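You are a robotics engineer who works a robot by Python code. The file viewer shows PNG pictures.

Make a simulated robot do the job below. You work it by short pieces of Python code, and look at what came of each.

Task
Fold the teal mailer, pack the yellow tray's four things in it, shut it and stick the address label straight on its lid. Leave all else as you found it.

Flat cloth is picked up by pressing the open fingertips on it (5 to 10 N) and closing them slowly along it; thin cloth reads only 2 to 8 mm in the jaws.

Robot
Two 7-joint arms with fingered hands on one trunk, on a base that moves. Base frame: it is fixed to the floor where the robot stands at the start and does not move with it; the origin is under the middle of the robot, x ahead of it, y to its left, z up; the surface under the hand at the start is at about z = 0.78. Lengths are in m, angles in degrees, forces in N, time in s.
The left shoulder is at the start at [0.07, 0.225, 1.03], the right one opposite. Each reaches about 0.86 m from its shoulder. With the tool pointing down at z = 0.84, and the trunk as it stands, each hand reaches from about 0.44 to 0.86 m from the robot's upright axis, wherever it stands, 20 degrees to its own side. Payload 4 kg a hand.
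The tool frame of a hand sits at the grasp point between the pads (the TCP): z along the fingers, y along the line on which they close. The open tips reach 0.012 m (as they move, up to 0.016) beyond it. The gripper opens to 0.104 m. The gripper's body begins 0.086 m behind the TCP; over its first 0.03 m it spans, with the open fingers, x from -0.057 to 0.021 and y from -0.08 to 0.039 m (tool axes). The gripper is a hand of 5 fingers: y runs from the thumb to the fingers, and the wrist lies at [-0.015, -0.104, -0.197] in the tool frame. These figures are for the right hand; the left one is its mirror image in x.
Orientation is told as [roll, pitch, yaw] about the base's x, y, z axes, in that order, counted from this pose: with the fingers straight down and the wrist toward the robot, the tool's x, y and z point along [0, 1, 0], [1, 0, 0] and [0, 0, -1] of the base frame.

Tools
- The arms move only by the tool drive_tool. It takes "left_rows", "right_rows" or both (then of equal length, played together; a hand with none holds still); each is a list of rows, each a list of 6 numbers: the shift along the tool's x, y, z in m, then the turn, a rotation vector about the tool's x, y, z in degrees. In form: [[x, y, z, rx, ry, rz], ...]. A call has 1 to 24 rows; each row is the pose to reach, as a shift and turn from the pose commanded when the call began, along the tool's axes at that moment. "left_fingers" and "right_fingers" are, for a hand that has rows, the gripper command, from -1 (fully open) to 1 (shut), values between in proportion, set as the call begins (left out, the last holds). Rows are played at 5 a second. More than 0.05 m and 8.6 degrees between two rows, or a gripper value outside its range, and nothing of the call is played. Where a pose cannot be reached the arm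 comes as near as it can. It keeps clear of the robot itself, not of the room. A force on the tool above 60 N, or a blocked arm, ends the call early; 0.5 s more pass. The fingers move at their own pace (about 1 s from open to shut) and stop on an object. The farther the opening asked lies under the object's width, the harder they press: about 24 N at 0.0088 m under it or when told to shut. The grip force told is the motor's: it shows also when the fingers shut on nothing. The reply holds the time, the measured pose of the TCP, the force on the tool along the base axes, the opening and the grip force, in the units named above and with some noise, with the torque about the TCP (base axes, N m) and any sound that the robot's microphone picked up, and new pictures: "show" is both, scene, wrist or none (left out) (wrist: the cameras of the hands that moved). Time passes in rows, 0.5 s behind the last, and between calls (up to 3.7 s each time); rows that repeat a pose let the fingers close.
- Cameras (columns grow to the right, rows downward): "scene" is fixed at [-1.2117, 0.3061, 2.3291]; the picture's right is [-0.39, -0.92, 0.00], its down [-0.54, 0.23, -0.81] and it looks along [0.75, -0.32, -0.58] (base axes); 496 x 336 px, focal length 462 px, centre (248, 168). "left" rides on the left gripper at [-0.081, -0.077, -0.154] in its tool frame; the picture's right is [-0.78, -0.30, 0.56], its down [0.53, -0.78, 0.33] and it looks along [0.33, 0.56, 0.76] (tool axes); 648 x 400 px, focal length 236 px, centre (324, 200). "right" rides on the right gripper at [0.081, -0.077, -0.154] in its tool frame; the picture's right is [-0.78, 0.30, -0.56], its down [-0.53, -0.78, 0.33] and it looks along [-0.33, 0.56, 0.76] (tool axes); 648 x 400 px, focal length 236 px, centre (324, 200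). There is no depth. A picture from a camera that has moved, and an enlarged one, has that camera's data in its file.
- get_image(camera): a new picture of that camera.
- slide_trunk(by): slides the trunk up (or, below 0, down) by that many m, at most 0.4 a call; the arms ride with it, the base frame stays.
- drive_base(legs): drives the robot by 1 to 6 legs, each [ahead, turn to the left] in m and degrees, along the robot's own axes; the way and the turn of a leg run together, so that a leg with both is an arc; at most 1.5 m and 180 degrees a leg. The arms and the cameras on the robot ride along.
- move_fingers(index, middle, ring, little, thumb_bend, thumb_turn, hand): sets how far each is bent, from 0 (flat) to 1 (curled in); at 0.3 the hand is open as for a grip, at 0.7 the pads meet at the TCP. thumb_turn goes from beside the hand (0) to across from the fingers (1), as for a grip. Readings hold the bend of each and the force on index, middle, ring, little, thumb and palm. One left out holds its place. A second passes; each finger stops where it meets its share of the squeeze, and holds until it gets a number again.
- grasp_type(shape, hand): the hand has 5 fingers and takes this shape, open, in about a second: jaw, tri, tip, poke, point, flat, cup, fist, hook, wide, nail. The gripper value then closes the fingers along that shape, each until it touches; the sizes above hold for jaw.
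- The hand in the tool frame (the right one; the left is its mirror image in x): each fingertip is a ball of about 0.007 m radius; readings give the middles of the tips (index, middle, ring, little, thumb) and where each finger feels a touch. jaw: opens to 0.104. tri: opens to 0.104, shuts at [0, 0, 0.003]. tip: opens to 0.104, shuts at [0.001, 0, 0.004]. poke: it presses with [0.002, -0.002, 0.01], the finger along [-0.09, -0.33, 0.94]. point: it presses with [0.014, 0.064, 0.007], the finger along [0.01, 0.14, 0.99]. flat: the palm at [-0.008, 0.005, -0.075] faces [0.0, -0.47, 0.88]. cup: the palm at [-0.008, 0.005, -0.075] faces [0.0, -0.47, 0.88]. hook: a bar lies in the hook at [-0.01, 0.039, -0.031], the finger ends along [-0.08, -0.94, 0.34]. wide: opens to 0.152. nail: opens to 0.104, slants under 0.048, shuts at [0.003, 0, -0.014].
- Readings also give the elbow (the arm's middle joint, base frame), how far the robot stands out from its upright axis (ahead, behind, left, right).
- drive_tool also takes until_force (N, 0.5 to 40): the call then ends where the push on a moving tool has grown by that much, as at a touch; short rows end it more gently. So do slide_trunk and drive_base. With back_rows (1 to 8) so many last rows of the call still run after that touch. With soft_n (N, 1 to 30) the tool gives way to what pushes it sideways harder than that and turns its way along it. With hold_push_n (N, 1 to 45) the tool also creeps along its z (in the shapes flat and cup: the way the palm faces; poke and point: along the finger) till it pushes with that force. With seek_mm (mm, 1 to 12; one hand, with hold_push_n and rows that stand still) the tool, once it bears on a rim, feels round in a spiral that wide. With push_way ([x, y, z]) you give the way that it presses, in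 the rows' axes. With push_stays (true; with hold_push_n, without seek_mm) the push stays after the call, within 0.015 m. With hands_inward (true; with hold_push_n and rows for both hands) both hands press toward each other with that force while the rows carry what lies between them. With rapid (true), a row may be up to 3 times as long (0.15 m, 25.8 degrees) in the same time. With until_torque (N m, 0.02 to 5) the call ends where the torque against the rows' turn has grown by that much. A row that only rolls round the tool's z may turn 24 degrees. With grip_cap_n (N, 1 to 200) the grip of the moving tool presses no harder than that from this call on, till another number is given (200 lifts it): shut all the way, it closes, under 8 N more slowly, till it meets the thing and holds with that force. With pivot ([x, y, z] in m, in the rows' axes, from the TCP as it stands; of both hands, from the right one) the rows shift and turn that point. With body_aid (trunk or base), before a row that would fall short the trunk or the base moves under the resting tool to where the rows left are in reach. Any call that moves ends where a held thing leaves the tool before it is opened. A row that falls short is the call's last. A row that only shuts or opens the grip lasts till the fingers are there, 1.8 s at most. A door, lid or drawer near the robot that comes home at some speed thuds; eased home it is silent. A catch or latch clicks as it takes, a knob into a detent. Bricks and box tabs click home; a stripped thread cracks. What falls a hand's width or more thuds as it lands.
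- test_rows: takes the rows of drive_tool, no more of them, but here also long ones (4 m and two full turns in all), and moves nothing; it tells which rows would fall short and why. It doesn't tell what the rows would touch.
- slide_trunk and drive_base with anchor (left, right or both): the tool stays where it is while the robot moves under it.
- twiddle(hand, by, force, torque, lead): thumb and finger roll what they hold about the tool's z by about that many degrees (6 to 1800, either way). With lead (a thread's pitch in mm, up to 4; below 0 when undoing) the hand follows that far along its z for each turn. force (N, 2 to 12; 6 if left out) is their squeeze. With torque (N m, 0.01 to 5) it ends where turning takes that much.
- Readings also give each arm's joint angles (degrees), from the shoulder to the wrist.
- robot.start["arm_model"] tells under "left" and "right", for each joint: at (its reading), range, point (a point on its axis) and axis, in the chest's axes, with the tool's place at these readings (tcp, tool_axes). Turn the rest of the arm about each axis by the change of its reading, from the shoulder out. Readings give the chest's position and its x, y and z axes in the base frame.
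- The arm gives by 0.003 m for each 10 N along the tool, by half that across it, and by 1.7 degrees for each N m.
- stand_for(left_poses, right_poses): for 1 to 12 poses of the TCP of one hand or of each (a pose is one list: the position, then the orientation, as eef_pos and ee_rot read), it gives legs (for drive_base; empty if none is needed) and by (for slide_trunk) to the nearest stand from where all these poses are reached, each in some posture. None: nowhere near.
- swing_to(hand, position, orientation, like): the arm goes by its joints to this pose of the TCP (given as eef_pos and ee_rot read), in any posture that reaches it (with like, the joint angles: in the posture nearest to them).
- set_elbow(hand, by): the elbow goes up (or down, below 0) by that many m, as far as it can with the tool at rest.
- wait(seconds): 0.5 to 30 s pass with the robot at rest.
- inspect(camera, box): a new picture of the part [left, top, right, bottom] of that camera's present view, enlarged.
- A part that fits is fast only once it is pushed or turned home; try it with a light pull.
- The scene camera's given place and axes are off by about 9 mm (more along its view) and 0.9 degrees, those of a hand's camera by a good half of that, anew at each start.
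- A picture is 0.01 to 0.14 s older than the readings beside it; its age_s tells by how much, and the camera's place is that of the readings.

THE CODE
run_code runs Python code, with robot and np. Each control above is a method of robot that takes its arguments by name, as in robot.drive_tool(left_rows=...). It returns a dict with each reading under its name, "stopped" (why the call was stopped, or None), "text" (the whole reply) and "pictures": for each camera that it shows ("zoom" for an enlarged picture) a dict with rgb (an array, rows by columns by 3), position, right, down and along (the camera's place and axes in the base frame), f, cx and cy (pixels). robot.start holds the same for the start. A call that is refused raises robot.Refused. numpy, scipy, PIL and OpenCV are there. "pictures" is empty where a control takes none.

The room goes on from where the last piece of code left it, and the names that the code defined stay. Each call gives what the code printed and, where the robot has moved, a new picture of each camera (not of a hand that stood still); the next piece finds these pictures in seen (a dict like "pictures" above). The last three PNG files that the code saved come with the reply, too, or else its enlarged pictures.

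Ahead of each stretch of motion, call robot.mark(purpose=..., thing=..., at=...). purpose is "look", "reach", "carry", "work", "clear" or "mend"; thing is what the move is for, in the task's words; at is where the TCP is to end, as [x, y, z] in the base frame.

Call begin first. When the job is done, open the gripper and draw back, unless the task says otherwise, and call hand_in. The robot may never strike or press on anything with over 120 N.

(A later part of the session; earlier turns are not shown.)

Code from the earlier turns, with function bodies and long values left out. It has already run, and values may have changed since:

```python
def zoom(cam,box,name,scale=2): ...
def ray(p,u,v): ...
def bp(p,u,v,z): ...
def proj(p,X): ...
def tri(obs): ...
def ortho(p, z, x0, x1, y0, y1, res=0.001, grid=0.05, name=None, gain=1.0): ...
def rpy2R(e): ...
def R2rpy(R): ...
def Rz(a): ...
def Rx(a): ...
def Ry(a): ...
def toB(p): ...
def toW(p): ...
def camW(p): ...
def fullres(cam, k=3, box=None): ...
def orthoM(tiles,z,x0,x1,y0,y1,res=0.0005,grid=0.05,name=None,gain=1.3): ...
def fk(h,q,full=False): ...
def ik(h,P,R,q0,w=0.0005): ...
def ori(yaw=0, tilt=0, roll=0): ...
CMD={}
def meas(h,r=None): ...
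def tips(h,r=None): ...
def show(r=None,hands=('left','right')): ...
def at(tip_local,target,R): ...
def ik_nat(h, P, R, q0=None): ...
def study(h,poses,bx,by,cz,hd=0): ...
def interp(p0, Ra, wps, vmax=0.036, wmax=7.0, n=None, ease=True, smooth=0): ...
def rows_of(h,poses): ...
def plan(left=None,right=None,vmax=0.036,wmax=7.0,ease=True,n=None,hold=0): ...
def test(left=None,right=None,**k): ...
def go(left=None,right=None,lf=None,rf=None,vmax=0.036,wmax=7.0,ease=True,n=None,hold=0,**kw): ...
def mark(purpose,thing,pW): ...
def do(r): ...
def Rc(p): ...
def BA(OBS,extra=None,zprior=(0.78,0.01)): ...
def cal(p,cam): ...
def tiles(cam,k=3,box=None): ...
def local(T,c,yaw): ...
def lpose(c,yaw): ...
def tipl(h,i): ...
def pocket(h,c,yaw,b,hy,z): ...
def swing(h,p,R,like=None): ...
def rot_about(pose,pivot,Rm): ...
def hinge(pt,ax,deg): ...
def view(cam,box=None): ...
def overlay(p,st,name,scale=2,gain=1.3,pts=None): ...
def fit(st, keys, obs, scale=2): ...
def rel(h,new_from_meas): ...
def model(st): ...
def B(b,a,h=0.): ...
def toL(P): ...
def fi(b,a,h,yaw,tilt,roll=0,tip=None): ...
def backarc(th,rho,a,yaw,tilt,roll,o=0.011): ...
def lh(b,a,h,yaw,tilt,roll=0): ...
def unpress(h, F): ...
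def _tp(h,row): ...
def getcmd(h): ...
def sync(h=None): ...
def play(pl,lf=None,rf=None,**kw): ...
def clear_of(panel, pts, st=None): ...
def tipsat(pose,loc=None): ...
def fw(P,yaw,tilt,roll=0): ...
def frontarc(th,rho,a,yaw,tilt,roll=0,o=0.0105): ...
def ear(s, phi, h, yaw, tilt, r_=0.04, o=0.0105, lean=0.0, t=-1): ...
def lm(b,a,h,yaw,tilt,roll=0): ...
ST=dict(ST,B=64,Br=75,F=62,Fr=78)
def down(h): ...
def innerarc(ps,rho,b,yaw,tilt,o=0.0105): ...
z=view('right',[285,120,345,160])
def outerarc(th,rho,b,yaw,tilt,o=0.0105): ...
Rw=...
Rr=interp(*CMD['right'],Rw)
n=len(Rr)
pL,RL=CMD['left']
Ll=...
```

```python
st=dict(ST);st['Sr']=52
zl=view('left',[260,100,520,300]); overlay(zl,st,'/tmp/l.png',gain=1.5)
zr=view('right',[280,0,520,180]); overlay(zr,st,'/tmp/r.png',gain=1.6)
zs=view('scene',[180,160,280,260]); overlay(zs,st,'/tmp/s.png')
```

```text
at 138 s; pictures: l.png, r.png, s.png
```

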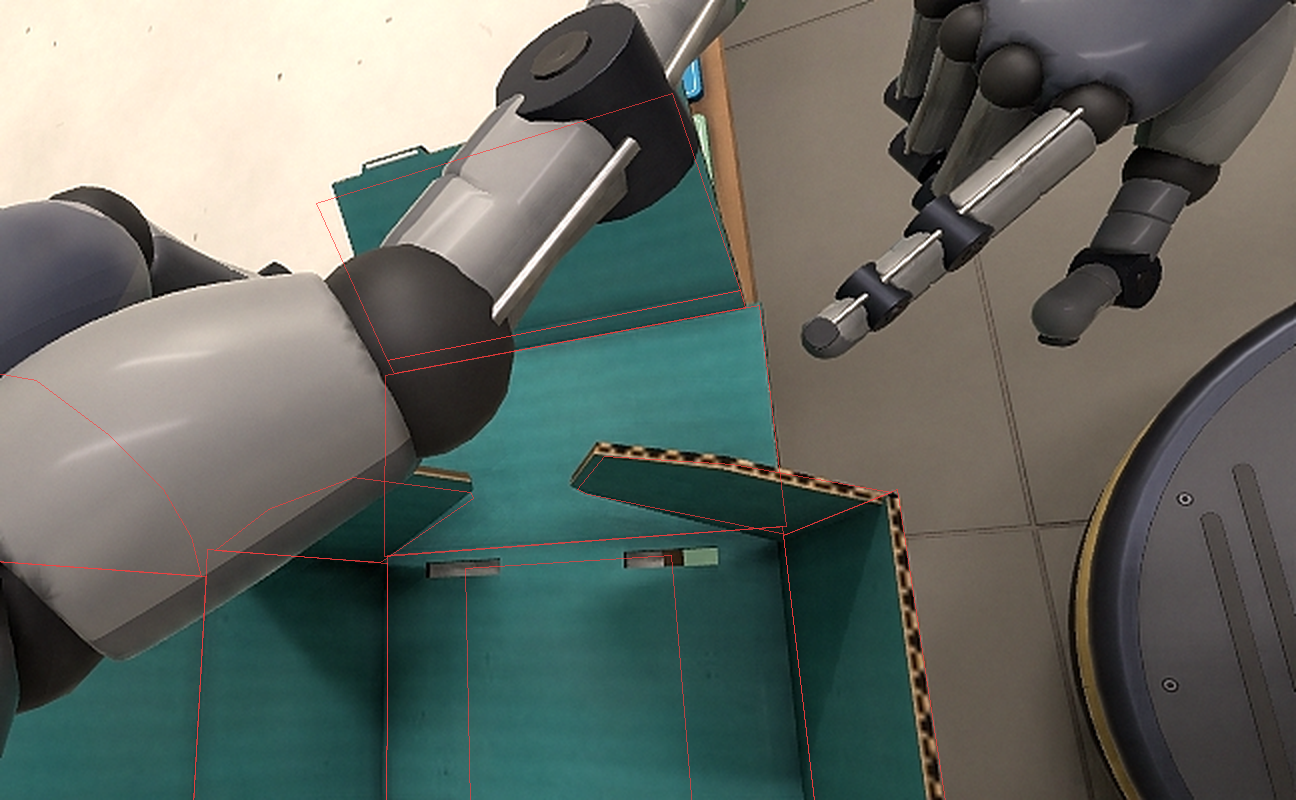

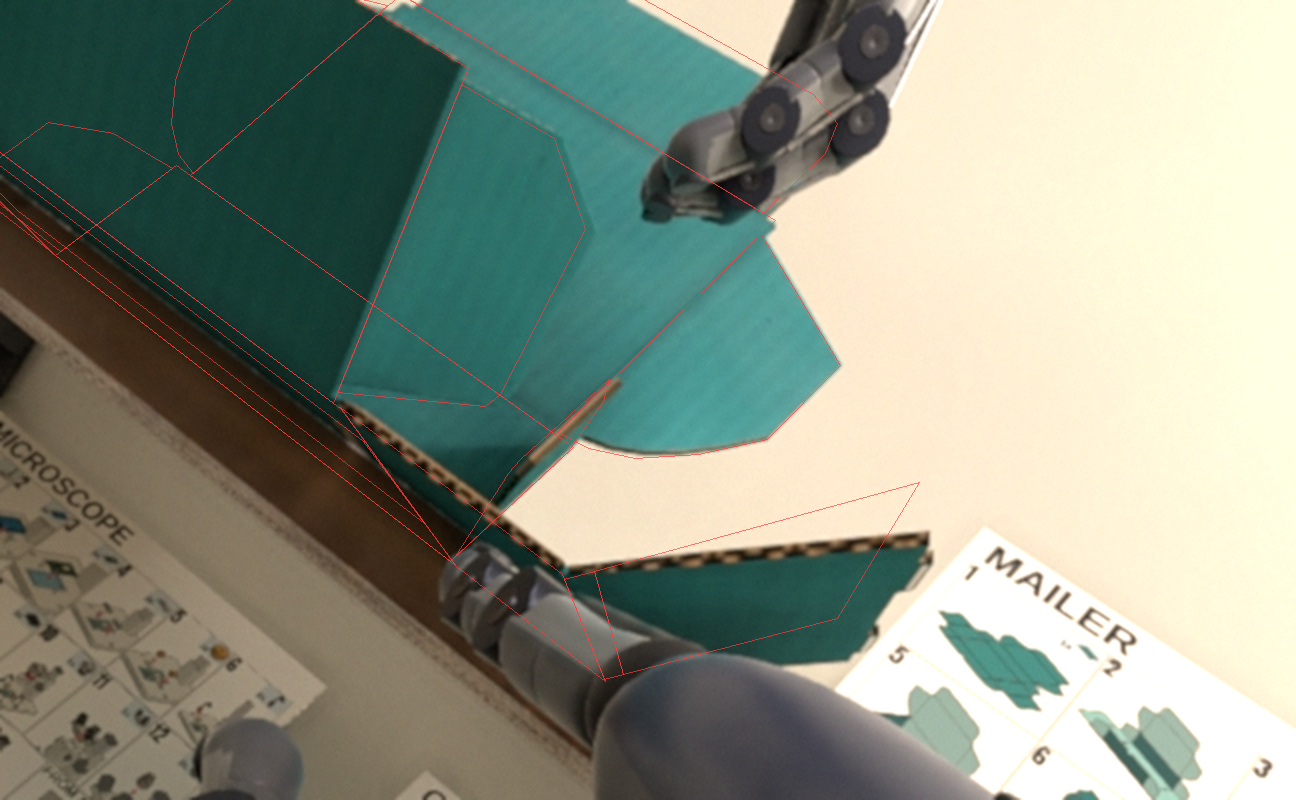

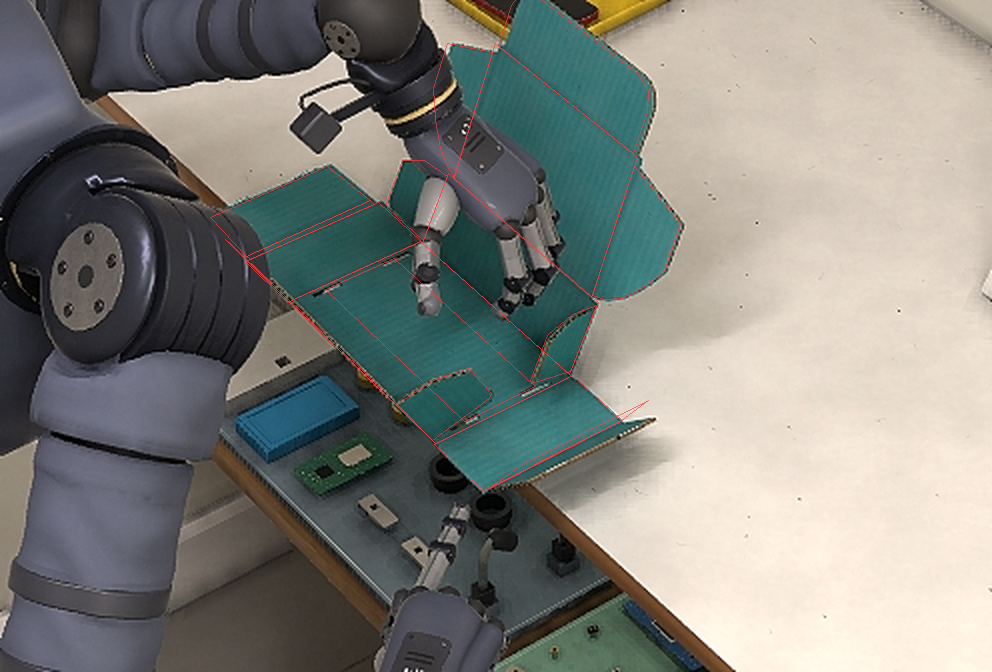

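```python
ST['Sr']=42
Lw=[lh(0.008,-0.01,0.105,-35,-3),lh(0.011,0.025,0.06,-8,-2),lh(0.011,0.025,0.0095,-5,-2)]
Ll=interp(*CMD['left'],Lw); n=len(Ll)
pu=outerarc(0,0.053,-0.052,35,40,o=0.015)
Rr=[CMD['right']]*(n-4)+interp(*CMD['right'],[pu],n=4)
mark('reach','teal mailer: hold the base',Lw[-1][0])
r=play({'left':Ll,'right':Rr},lf=0.23);show()
r=do(robot.drive_tool(left_rows=[[0]*6]*4,hold_push_n=22,push_way=down('left'),push_stays=True));sync('left');show()
print(toL(tips('left')),toL(tips('right')[0]))
```

```text
t 141.0 stopped: None | base [-0.0451  0.3964] -0.4 chest z 1.2012
left p [0.3734 0.4896 0.7971] rpy [ 0.1  2.1 -6.2] F [-0.3 -0.7  0.5] M [-0.02  0.01  0.  ] w 0.04 gf 0.0 ff [0.1, 0.0, 0.0, 0.0, 0.0, 0.0]
    q [17.1, 30.4, -51.4, 123.2, 5.4, -85.9, 52.2] elbow [0.125  0.7718 0.9252]
right p [0.293  0.2575 0.6853] rpy [  0.3 -40.   33.7] F [ 0.1 -0.   0.2] M [0.01 0.01 0.  ] w 0.0588 gf 0.0 ff [0.0, 0.1, 0.0, 0.0, 0.0, 0.1]
    q [-32.6, 21.9, -13.4, 99.1, -37.5, 21.3, 43.7] elbow [-0.1235  0.052   0.9308]
  >> left joints allow a turn about the tool's z of: [250.0, -60.0]
  >> right joints allow a turn about the tool's z of: [50.0, -240.0]
t 142.3 stopped: None | base [-0.0451  0.3964] -0.4 chest z 1.2006
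left p [0.3752 0.4895 0.7952] rpy [-0.5  0.6 -5.9] F [-1.   2.9 19.8] M [-0.13 -0.32  0.07] w 0.04 gf 0.2 ff [14.3, 3.4, 0.0, 0.0, 3.4, 0.1]
    q [16.2, 30.6, -51.4, 122.7, 3.8, -83.7, 52.8] elbow [0.1232 0.7738 0.9245]
right p [0.2924 0.2584 0.6851] rpy [  0.2 -40.1  33.9] F [0.3 0.2 0.5] M [0.02 0.   0.04] w 0.0588 gf 0.0 ff [0.0, 0.0, 0.1, 0.0, 0.0, 0.1]
    q [-32.5, 21.8, -13.4, 99.1, -37.5, 21.3, 43.7] elbow [-0.1277  0.0553  0.9314]
  >> left_mean force: [1.62, 0.58, 14.77]
  >> left_touch: [[-0.0099, 0.0258, 0.0113], [0.0084, 0.0248, 0.0111], -, -, [-0.0042, -0.0312, 0.0127]]
  >> right_mean force: [0.22, 0.06, 0.13]
  >> left joints allow a turn about the tool's z of: [250.0, -70.0]
[[ 0.0095  0.0263  0.0093]
 [ 0.0121  0.0431  0.0098]
 [ 0.0136  0.0599  0.0124]
 [ 0.0185  0.0755  0.0242]
 [-0.043   0.0377  0.0095]] [-0.0523 -0.1552 -0.0173]
at 142 s; pictures: scene, right, left
```

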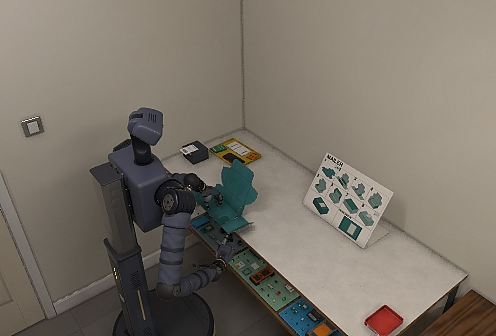

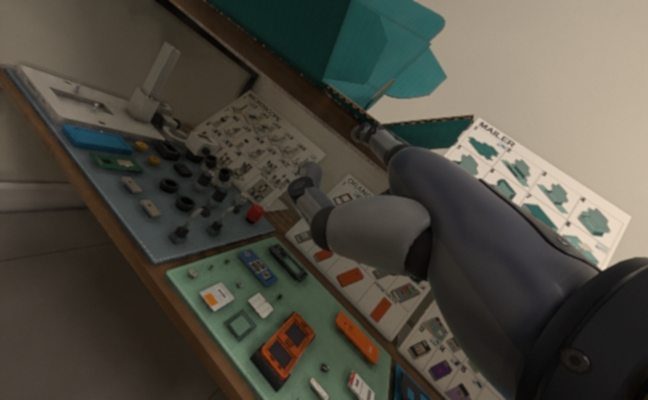

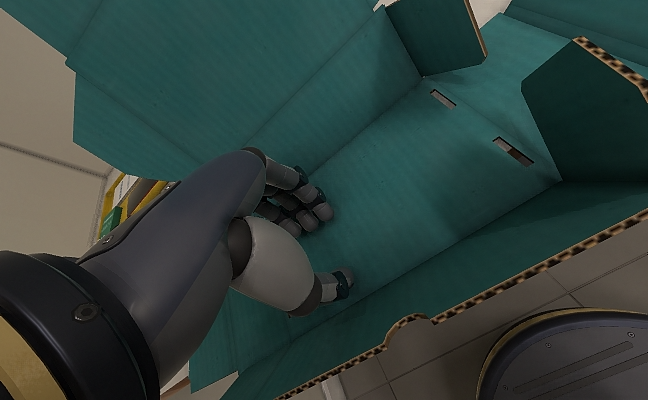

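```python
ths=[0,12,24,36,50,64,76,88]
Rw=[outerarc(t,0.053,-0.052+0.006*max(0,(t-24)/64),35+5*max(0,(t-24)/64),40-16*max(0,(t-24)/64)) for t in ths]
test(right=Rw,vmax=0.011)
mark('work','teal mailer: fold the right outer side wall up',Rw[-1][0])
r=go(right=Rw,vmax=0.011,hold=2);show()
print(toL(tips('right')[0]))
st=dict(ST);st['Or']=88;st['Fr']=90;st['Br']=90
zl=view('left',[380,0,648,200]); overlay(zl,st,'/tmp/l.png',gain=1.6)
zr=view('right',[220,0,520,200]); overlay(zr,st,'/tmp/r.png',gain=1.6)
zs=view('scene',[180,160,280,260]); overlay(zs,st,'/tmp/s.png')
```

```text
10 rows: every row is in reach
right fingertips at the last pose, as now bent (base frame): [[0.415, -0.245, 0.833], [0.316, -0.198, 0.822], [0.303, -0.207, 0.826], [0.291, -0.219, 0.829], [0.38, -0.185, 0.807]]
t 145.2 stopped: None | base [-0.0451  0.3964] -0.4 chest z 1.2007
left p [0.3749 0.4894 0.7956] rpy [-0.2  0.2 -6. ] F [-1.3  2.4 22. ] M [-0.04 -0.55  0.02] w 0.0404 gf 0.0 ff [10.6, 11.0, 0.0, 0.0, 0.7, 0.0]
    q [16.1, 30.7, -51.5, 122.9, 3.4, -83.6, 52.8] elbow [0.1232 0.7738 0.9245]
right p [0.2868 0.2806 0.7735] rpy [  0.3 -24.5  38.5] F [ 2.6 -3.1  1.6] M [ 0.26  0.05 -0.19] w 0.0625 gf 1.0 ff [2.6, 0.0, 0.0, 0.0, 0.0, 0.0]
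    q [-11.4, 54.9, -47.3, 127.2, -23.5, -23.7, 55.4] elbow [-0.     -0.0903  0.9992]
  >> left_mean force: [1.8, 3.37, 22.47]
  >> left_touch: [[-0.01, 0.0288, 0.0125], [0.0098, 0.0266, 0.0119], -, -, [-0.0039, -0.0326, 0.0121]]
  >> right_mean force: [-1.49, -1.07, 0.73]
  >> right_touch: [[0.0207, 0.1065, -0.0303], -, -, -, -]
  >> right joints allow a turn about the tool's z of: [100.0, -80.0]
[-0.0492 -0.1125  0.062 ]
at 145 s; pictures: scene, right, l.png, r.png, s.png
```

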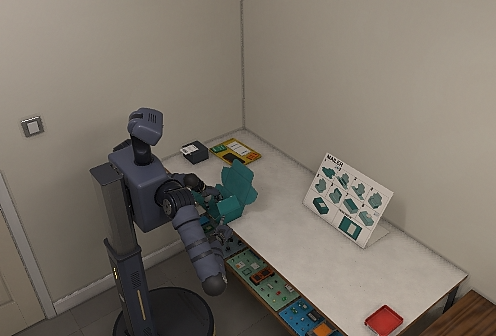

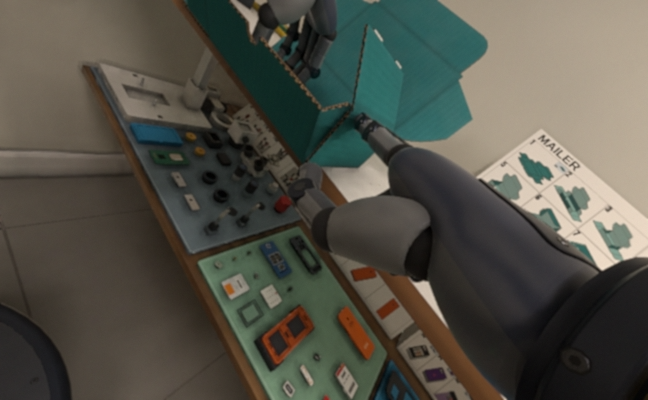

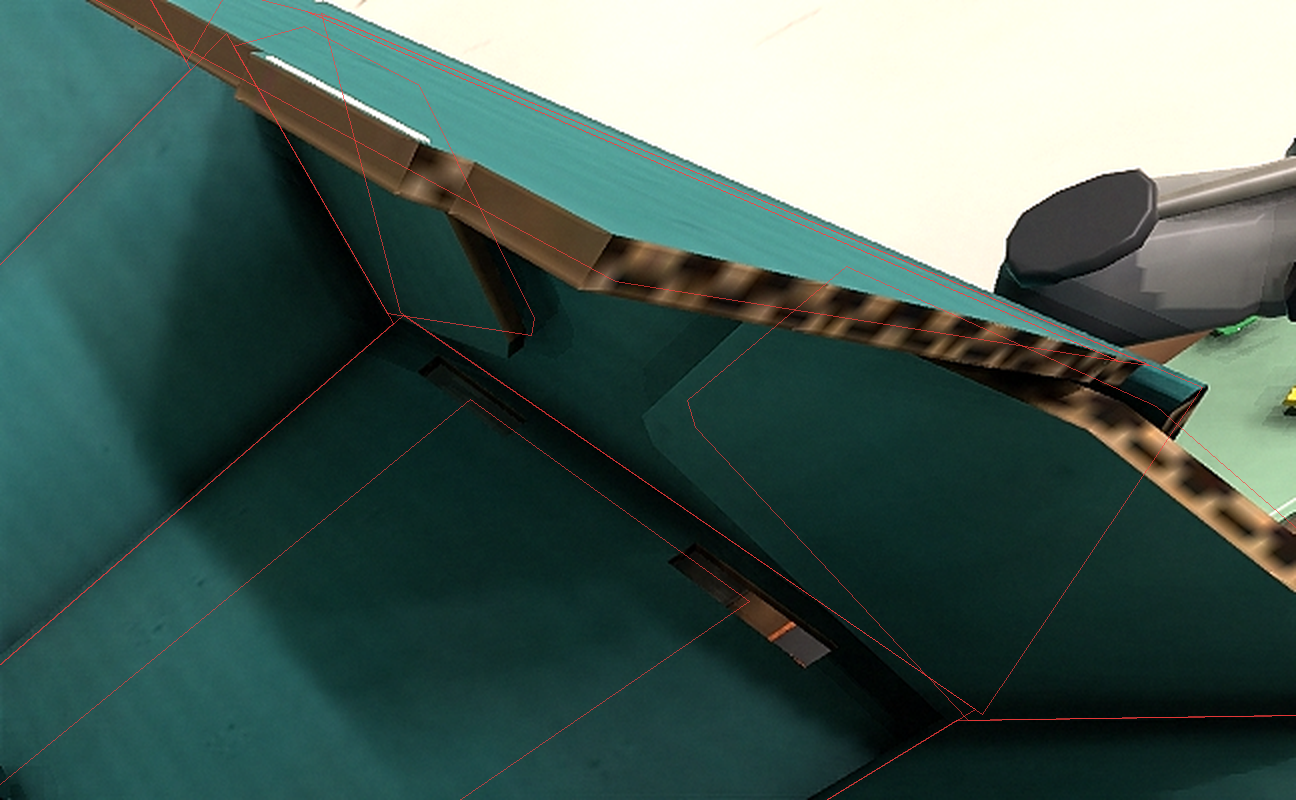

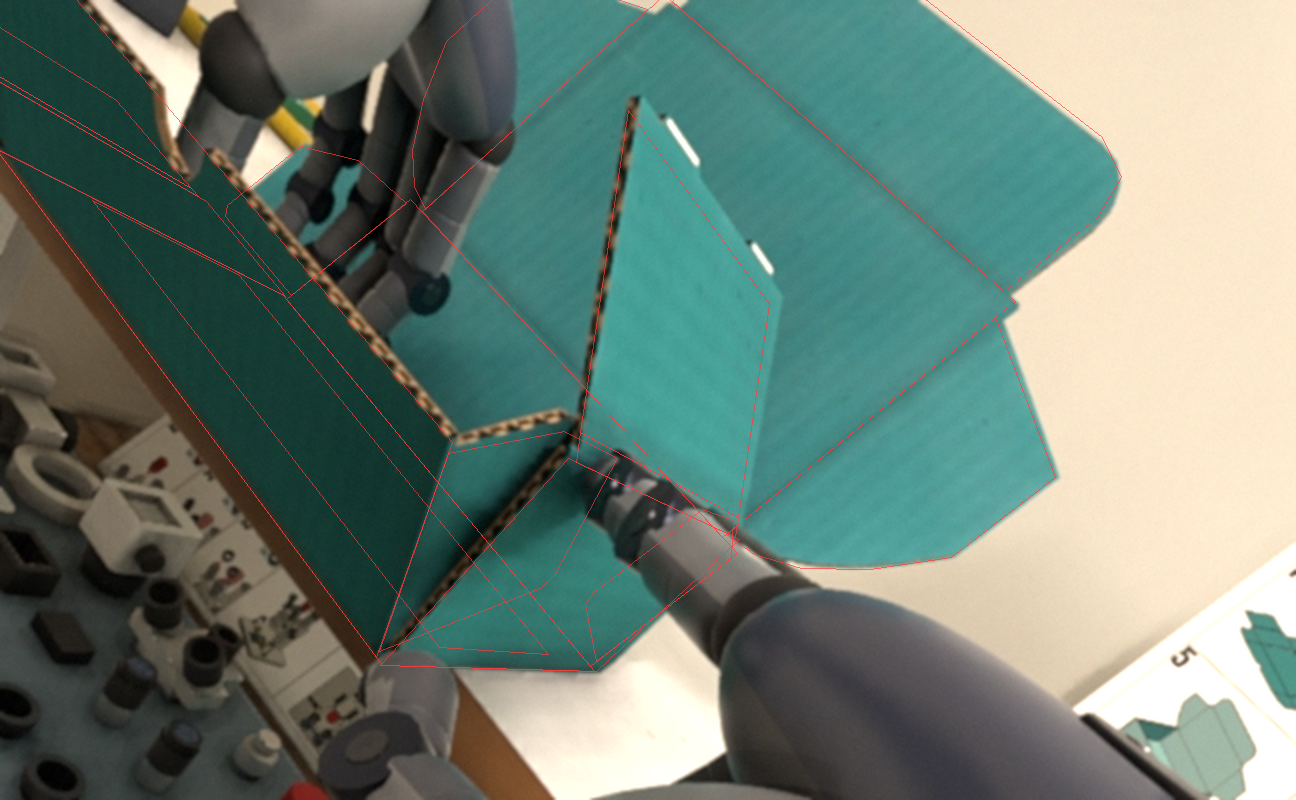

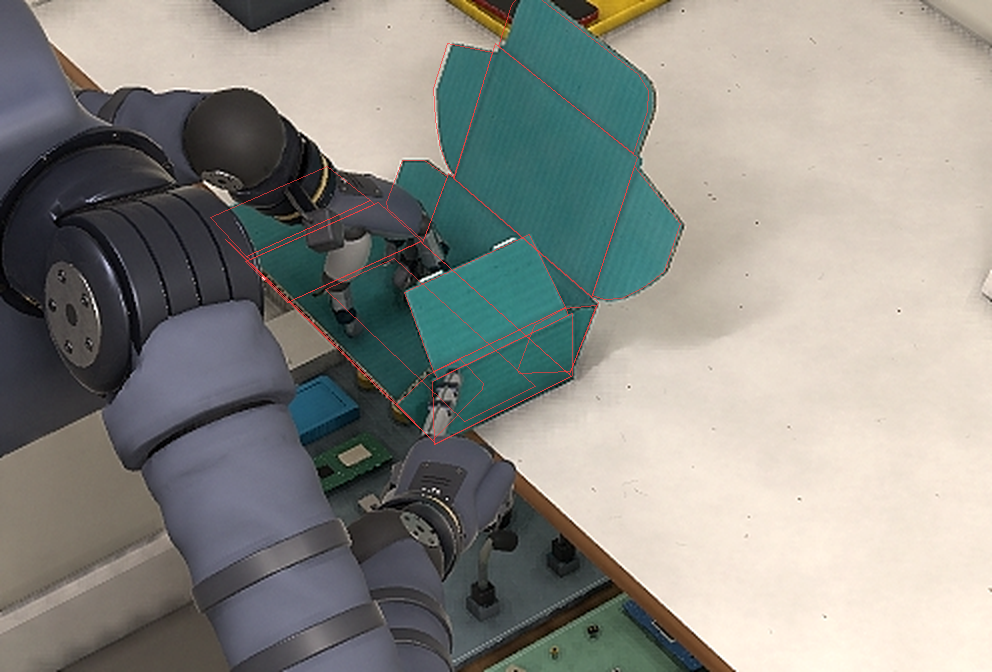

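```python
Rf=[fi(-0.078,-0.122,0.052,38,24),fi(-0.106,-0.112,0.04,34,24),fi(-0.104,-0.084,0.034,32,24),fi(-0.088,-0.083,0.036,32,24),fi(-0.0765,-0.083,0.037,32,24)]
Rb=[fi(-0.098,-0.10,0.055,36,20),fi(-0.095,-0.17,0.125,55,8),fi(0.0,-0.20,0.145,72,2),fi(0.138,-0.185,0.125,85,0),fi(0.146,-0.13,0.116,85,0)]
st=dict(ST);st['Or']=40
print(np.round(toL(model(st)[0]['Wr']),3))
st['B']=86;print(np.round(toL(model(st)[0]['Wr']),3))
Rp=[fi(0.125,-0.128,0.121,85,0),fi(0.104,-0.128,0.128,85,0),fi(0.083,-0.128,0.131,85,0)]
test(right=Rf+Rb+Rp,vmax=0.05,wmax=8.5)
study('right',[('b',*Rb[-1]),('p',*Rp[-1])],-0.045,0.396,1.20)
```

```text
[[ 0.09  -0.093  0.057]
 [ 0.131 -0.093  0.161]
 [ 0.133 -0.146  0.139]
 [ 0.118 -0.146  0.101]
 [ 0.108 -0.132  0.082]
 [ 0.099 -0.118  0.067]
 [ 0.093 -0.104  0.059]]
[[ 0.066 -0.092  0.064]
 [ 0.066 -0.092  0.175]
 [ 0.075 -0.146  0.156]
 [ 0.076 -0.146  0.115]
 [ 0.073 -0.132  0.093]
 [ 0.071 -0.118  0.076]
 [ 0.068 -0.104  0.067]]
16 rows: right hand would fall short: row 6 (row 6: joint 4 at its end (1 is at the shoulder); short by 0.009 m and 2.0 degrees; another posture of the arm reaches the last pose; with body_aid the robot looks for a place from which the rows are in reach)
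right fingertips at the last pose, as now bent (base frame): [[0.437, -0.366, 0.92], [0.334, -0.41, 0.946], [0.333, -0.425, 0.952], [0.335, -0.441, 0.956], [0.36, -0.357, 0.914]]
b        [ 60.  39. -62.  75.  97. -70. -59.] err 0.000 0.0 elbow [ 0.26 -0.02  1.07] wrist [0.54 0.12 1.07]
p        [ 57.  48. -63.  94.  96. -67. -49.] err 0.000 0.0 elbow [ 0.23 -0.06  1.08] wrist [0.48 0.12 1.09]
at 145 s; pictures: scene
```

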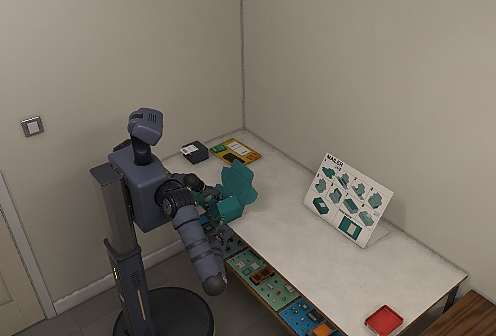

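```python
Rb=[fi(-0.096,-0.11,0.042,36,22),fi(-0.09,-0.175,0.055,48,16),fi(-0.04,-0.21,0.08,64,8),fi(0.05,-0.205,0.105,78,2),fi(0.14,-0.18,0.114,85,0),fi(0.147,-0.13,0.116,85,0)]
test(right=Rf+Rb+Rp,vmax=0.05,wmax=8.5)
mark('work','teal mailer: set the front wall upright',Rf[-1][0])
r=go(right=Rf,vmax=0.016);show(hands=['right'])
print(toL(tips('right')[0]))
st=dict(ST);st['Or']=42;st['F']=85
zl=view('left',[380,0,648,260]); overlay(zl,st,'/tmp/l.png',gain=1.6)
zr=view('right',[220,0,520,200]); overlay(zr,st,'/tmp/r.png',gain=1.6)
zs=view('scene',[180,160,280,260]); overlay(zs,st,'/tmp/s.png')
```

```text
15 rows: every row is in reach
right fingertips at the last pose, as now bent (base frame): [[0.437, -0.366, 0.92], [0.334, -0.41, 0.946], [0.333, -0.425, 0.952], [0.335, -0.441, 0.956], [0.36, -0.357, 0.914]]
t 148.6 stopped: None | base [-0.0451  0.3964] -0.4 chest z 1.2005
right p [0.2516 0.3226 0.7596] rpy [ -0.2 -24.3  31.2] F [-0.1  1.2 -0.1] M [ 0.03 -0.05 -0.01] w 0.0576 gf 0.5 ff [0.4, 0.0, 0.0, 0.0, 0.0, 0.0]
    q [-22.3, 40.7, -46.0, 127.4, -36.3, -32.1, 53.0] elbow [-0.063  -0.0312  0.9554]
  >> left_touch: [[-0.0104, 0.029, 0.0119], [0.0102, 0.0256, 0.012], -, -, -]
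  >> right_touch: [[0.0059, 0.1006, -0.0195], -, -, -, -]
  >> right joints allow a turn about the tool's z of: [70.0, -110.0]
[-0.0767 -0.0851  0.0349]
at 149 s; pictures: scene, right, l.png, r.png, s.png
```

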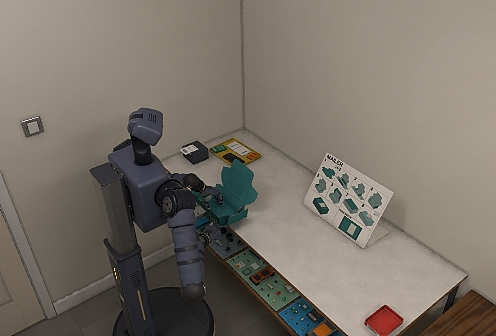

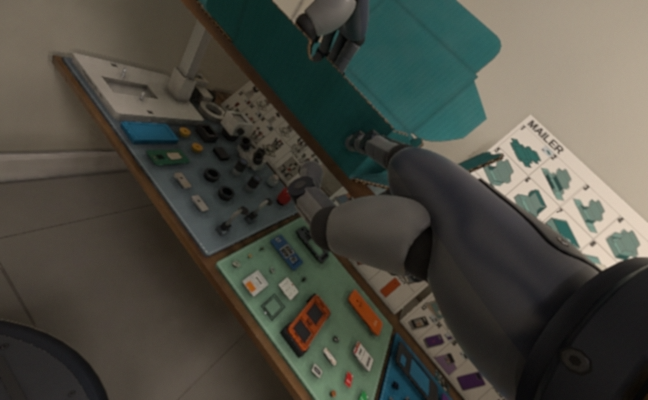

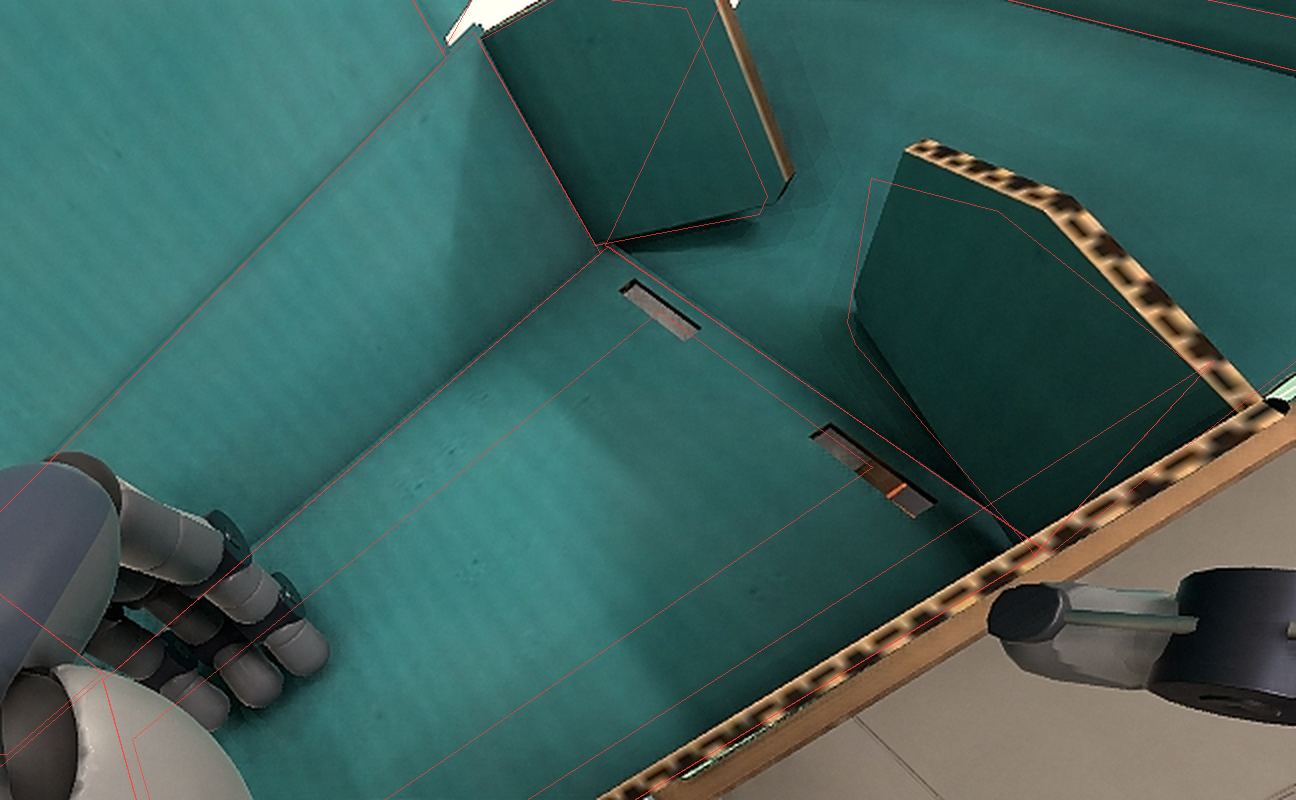

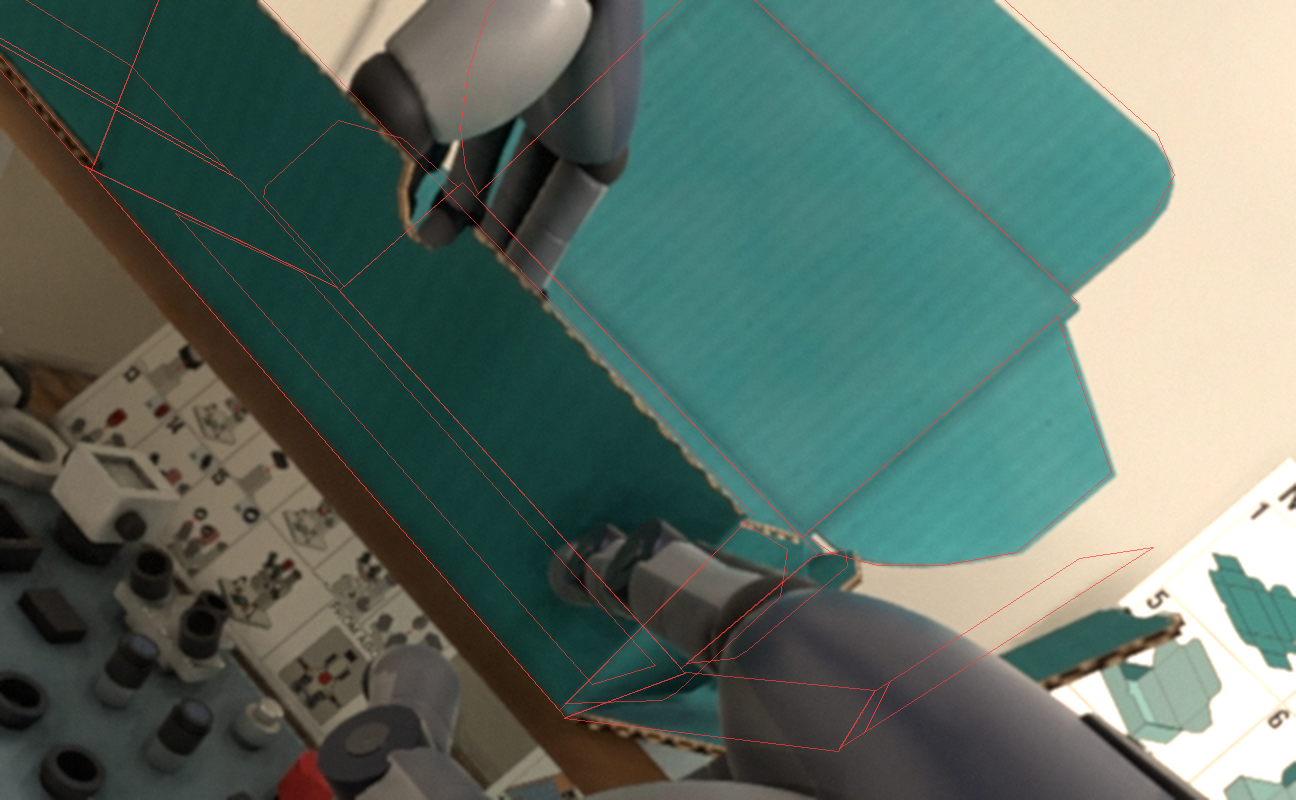

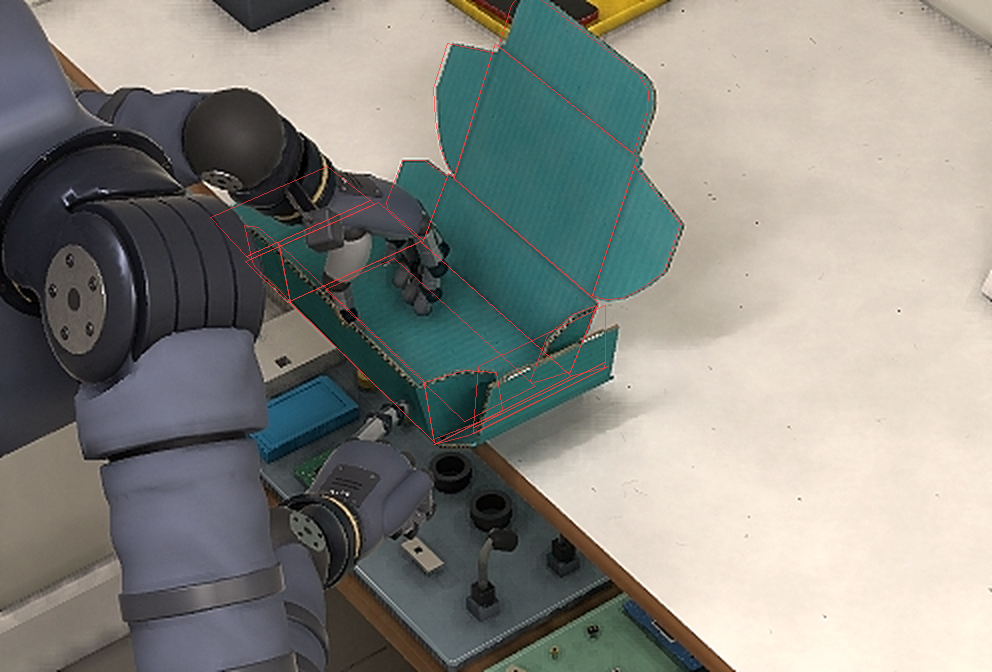

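```python
ST['Or']=33;ST['F']=76
mark('reach','teal mailer: back wall',Rb[-1][0])
r=go(right=Rb);show(hands=['right'])
print(toL(tips('right')[0]))
zl=view('left',[200,0,648,280]); overlay(zl,ST,'/tmp/l.png',gain=1.6)
zr=view('right',[200,0,648,280]); overlay(zr,ST,'/tmp/r.png',gain=1.6)
zs=view('scene',[180,140,300,260]); overlay(zs,ST,'/tmp/s.png')
```

```text
t 153.5 stopped: None | base [-0.0451  0.3964] -0.4 chest z 1.2005
right p [0.5342 0.2255 0.873 ] rpy [ 0.  -0.3 84. ] F [-0.5 -0.7 -0.8] M [ 0.01 -0.01  0.  ] w 0.06 gf 0.1 ff [0.0, 0.1, 0.0, 0.0, 0.0, 0.0]
    q [68.8, 40.7, -78.0, 74.4, 107.4, -62.6, -61.2] elbow [ 0.2711 -0.0289  1.1096]
  >> left_touch: [[-0.0096, 0.0291, 0.0124], [0.0083, 0.0256, 0.0121], -, -, [-0.0026, -0.0313, 0.0117]]
  >> right joints allow a turn about the tool's z of: [220.0, -110.0]
[ 0.1463 -0.1295  0.1158]
at 154 s; pictures: scene, right, l.png, r.png, s.png
```

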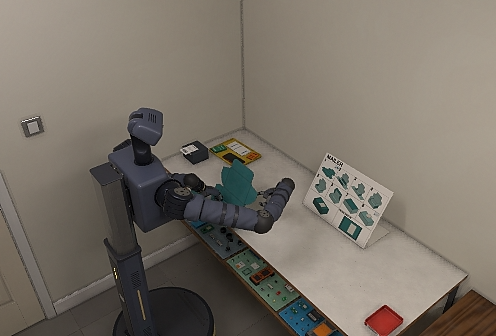

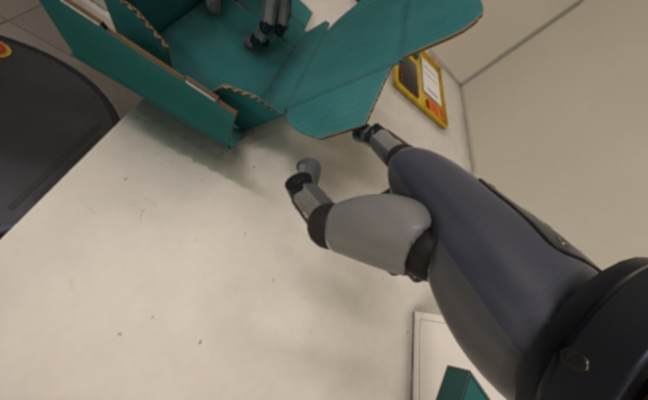

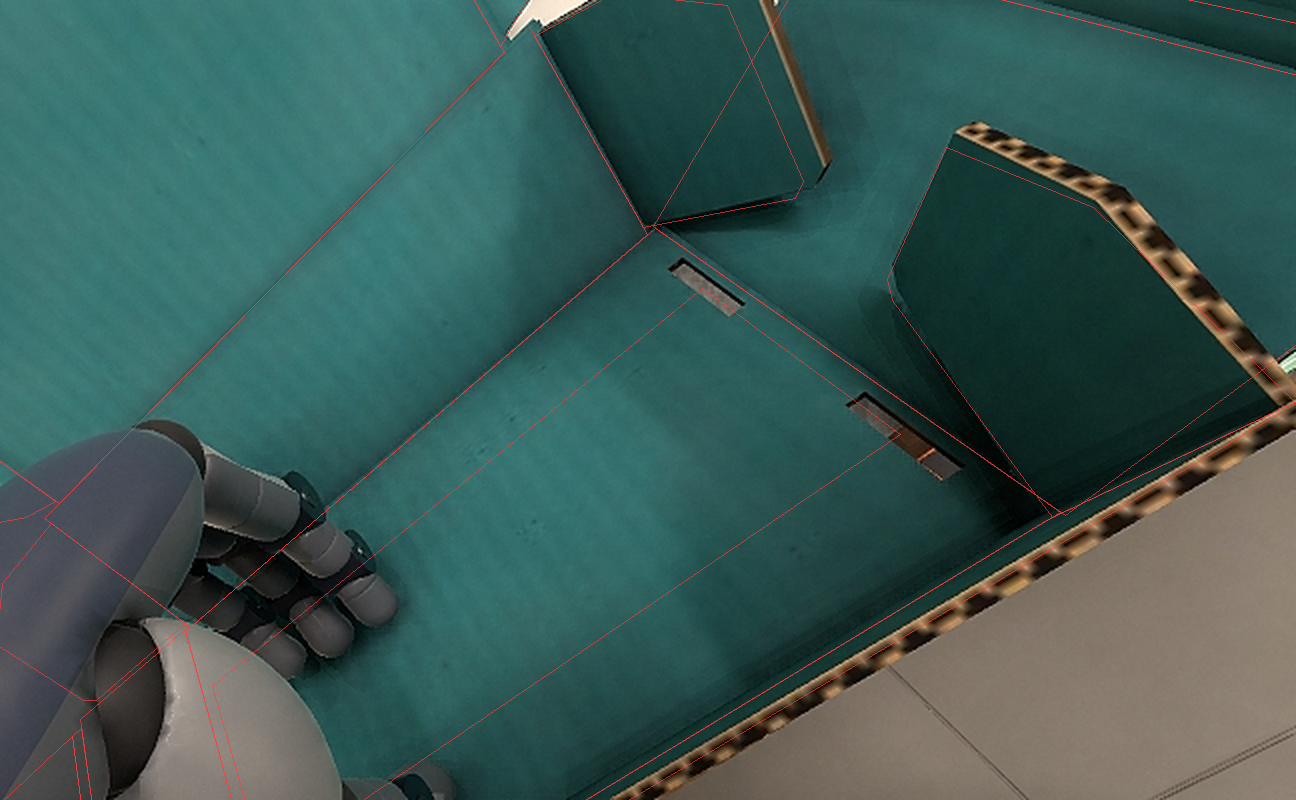

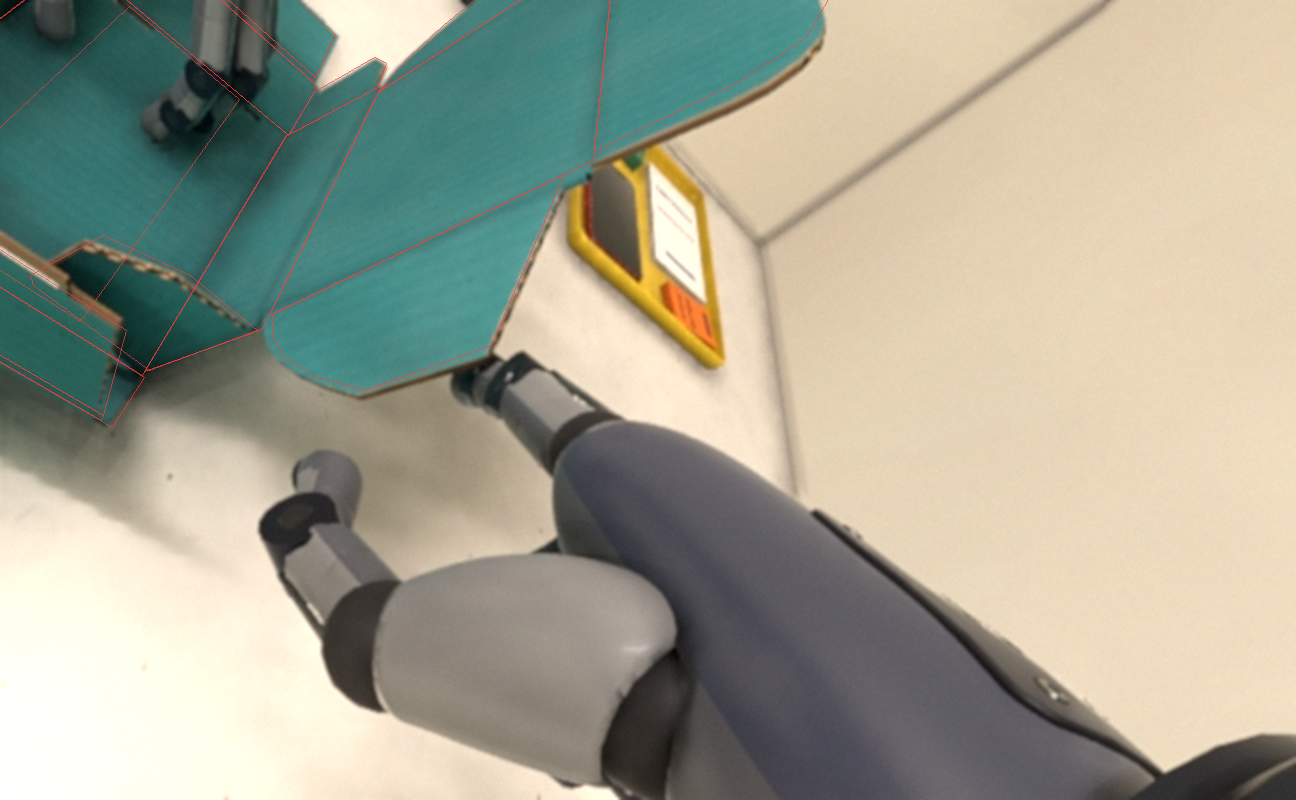

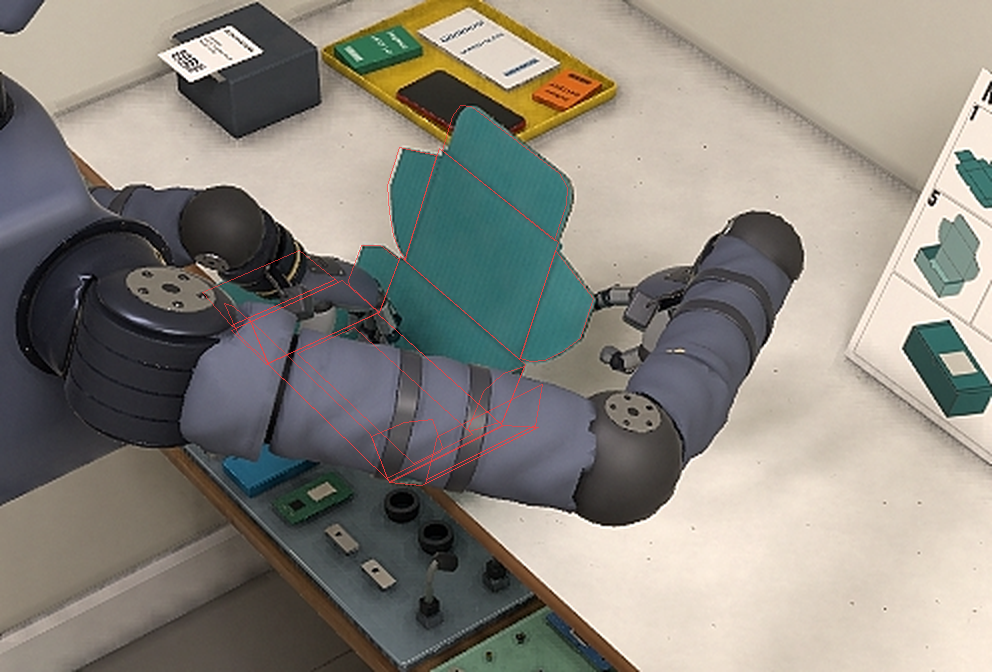

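```python
mark('work','teal mailer: set the back wall upright',Rp[-1][0])
r=go(right=Rp+[fi(0.086,-0.15,0.134,85,0),fi(0.09,-0.175,0.136,86,0)],vmax=0.016);show(hands=['right'])
def tc(b,a,h,yaw,tilt=0,roll=0): return B(b,a,h),ori(yaw+ST['yaw'],tilt,roll)
Rq=[tc(0.03,-0.27,0.098,89,4),tc(-0.012,-0.245,0.087,90,6)]
Rroll=[tc(-0.012,-0.17,0.085,90,6),tc(-0.012,-0.11,0.087,90,5),tc(-0.012,-0.091,0.078,90,4)]
mark('reach','teal mailer: right inner wall',Rq[-1][0])
r=go(right=Rq,rf=0.04,vmax=0.03);show(hands=['right'])
print(toL(tips('right')))
test(right=Rroll+[tc(-0.012,-0.091,0.04,90,2),tc(-0.012,-0.1,0.03,90,0)],vmax=0.015)
ST['B']=76
zl=view('left',[200,0,648,280]); overlay(zl,ST,'/tmp/l.png',gain=1.6)
zr=view('right',[100,0,548,280]); overlay(zr,ST,'/tmp/r.png',gain=1.6)
zs=view('scene',[180,140,300,260]); overlay(zs,ST,'/tmp/s.png')
```

```text
t 155.8 stopped: None | base [-0.0451  0.3964] -0.4 chest z 1.1996
right p [0.4789 0.1814 0.8936] rpy [-0.2 -0.4 84.9] F [0.4 0.5 0.1] M [-0.01 -0.02 -0.02] w 0.0601 gf 0.1 ff [0.0, 0.1, 0.0, 0.0, 0.1, 0.1]
    q [69.0, 54.0, -79.1, 89.5, 109.6, -61.6, -60.0] elbow [ 0.2221 -0.085   1.1295]
  >> left_touch: [[-0.0105, 0.029, 0.0113], [0.0097, 0.0249, 0.0117], -, -, -]
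  >> right joints allow a turn about the tool's z of: [200.0, -130.0]
t 157.9 stopped: None | base [-0.0451  0.3964] -0.4 chest z 1.2
right p [0.3721 0.2104 0.8684] rpy [ 0.  -5.7 89.2] F [ 0.3 -0.7 -0.4] M [0.03 0.01 0.01] w 0.0 gf 0.0 ff [0.0, 0.0, 0.0, 0.0, 0.0, 0.0]
    q [60.2, 64.6, -80.6, 110.1, 108.9, -50.3, -59.9] elbow [ 0.1629 -0.1214  1.1224]
  >> left_touch: [[-0.0094, 0.0284, 0.0115], [0.0098, 0.0256, 0.0119], -, -, -]
  >> right joints allow a turn about the tool's z of: [180.0, -160.0]
[[-0.0238 -0.151   0.1202]
 [-0.0022 -0.1402  0.1153]
 [ 0.02   -0.1498  0.1198]
 [ 0.0429 -0.1728  0.1291]
 [-0.053  -0.1937  0.1376]]
15 rows: every row is in reach
right fingertips at the last pose, as now bent (base frame): [[0.528, -0.242, 0.837], [0.543, -0.261, 0.832], [0.539, -0.284, 0.837], [0.524, -0.31, 0.849], [0.483, -0.223, 0.859]]
at 158 s; pictures: scene, right, l.png, r.png, s.png
```

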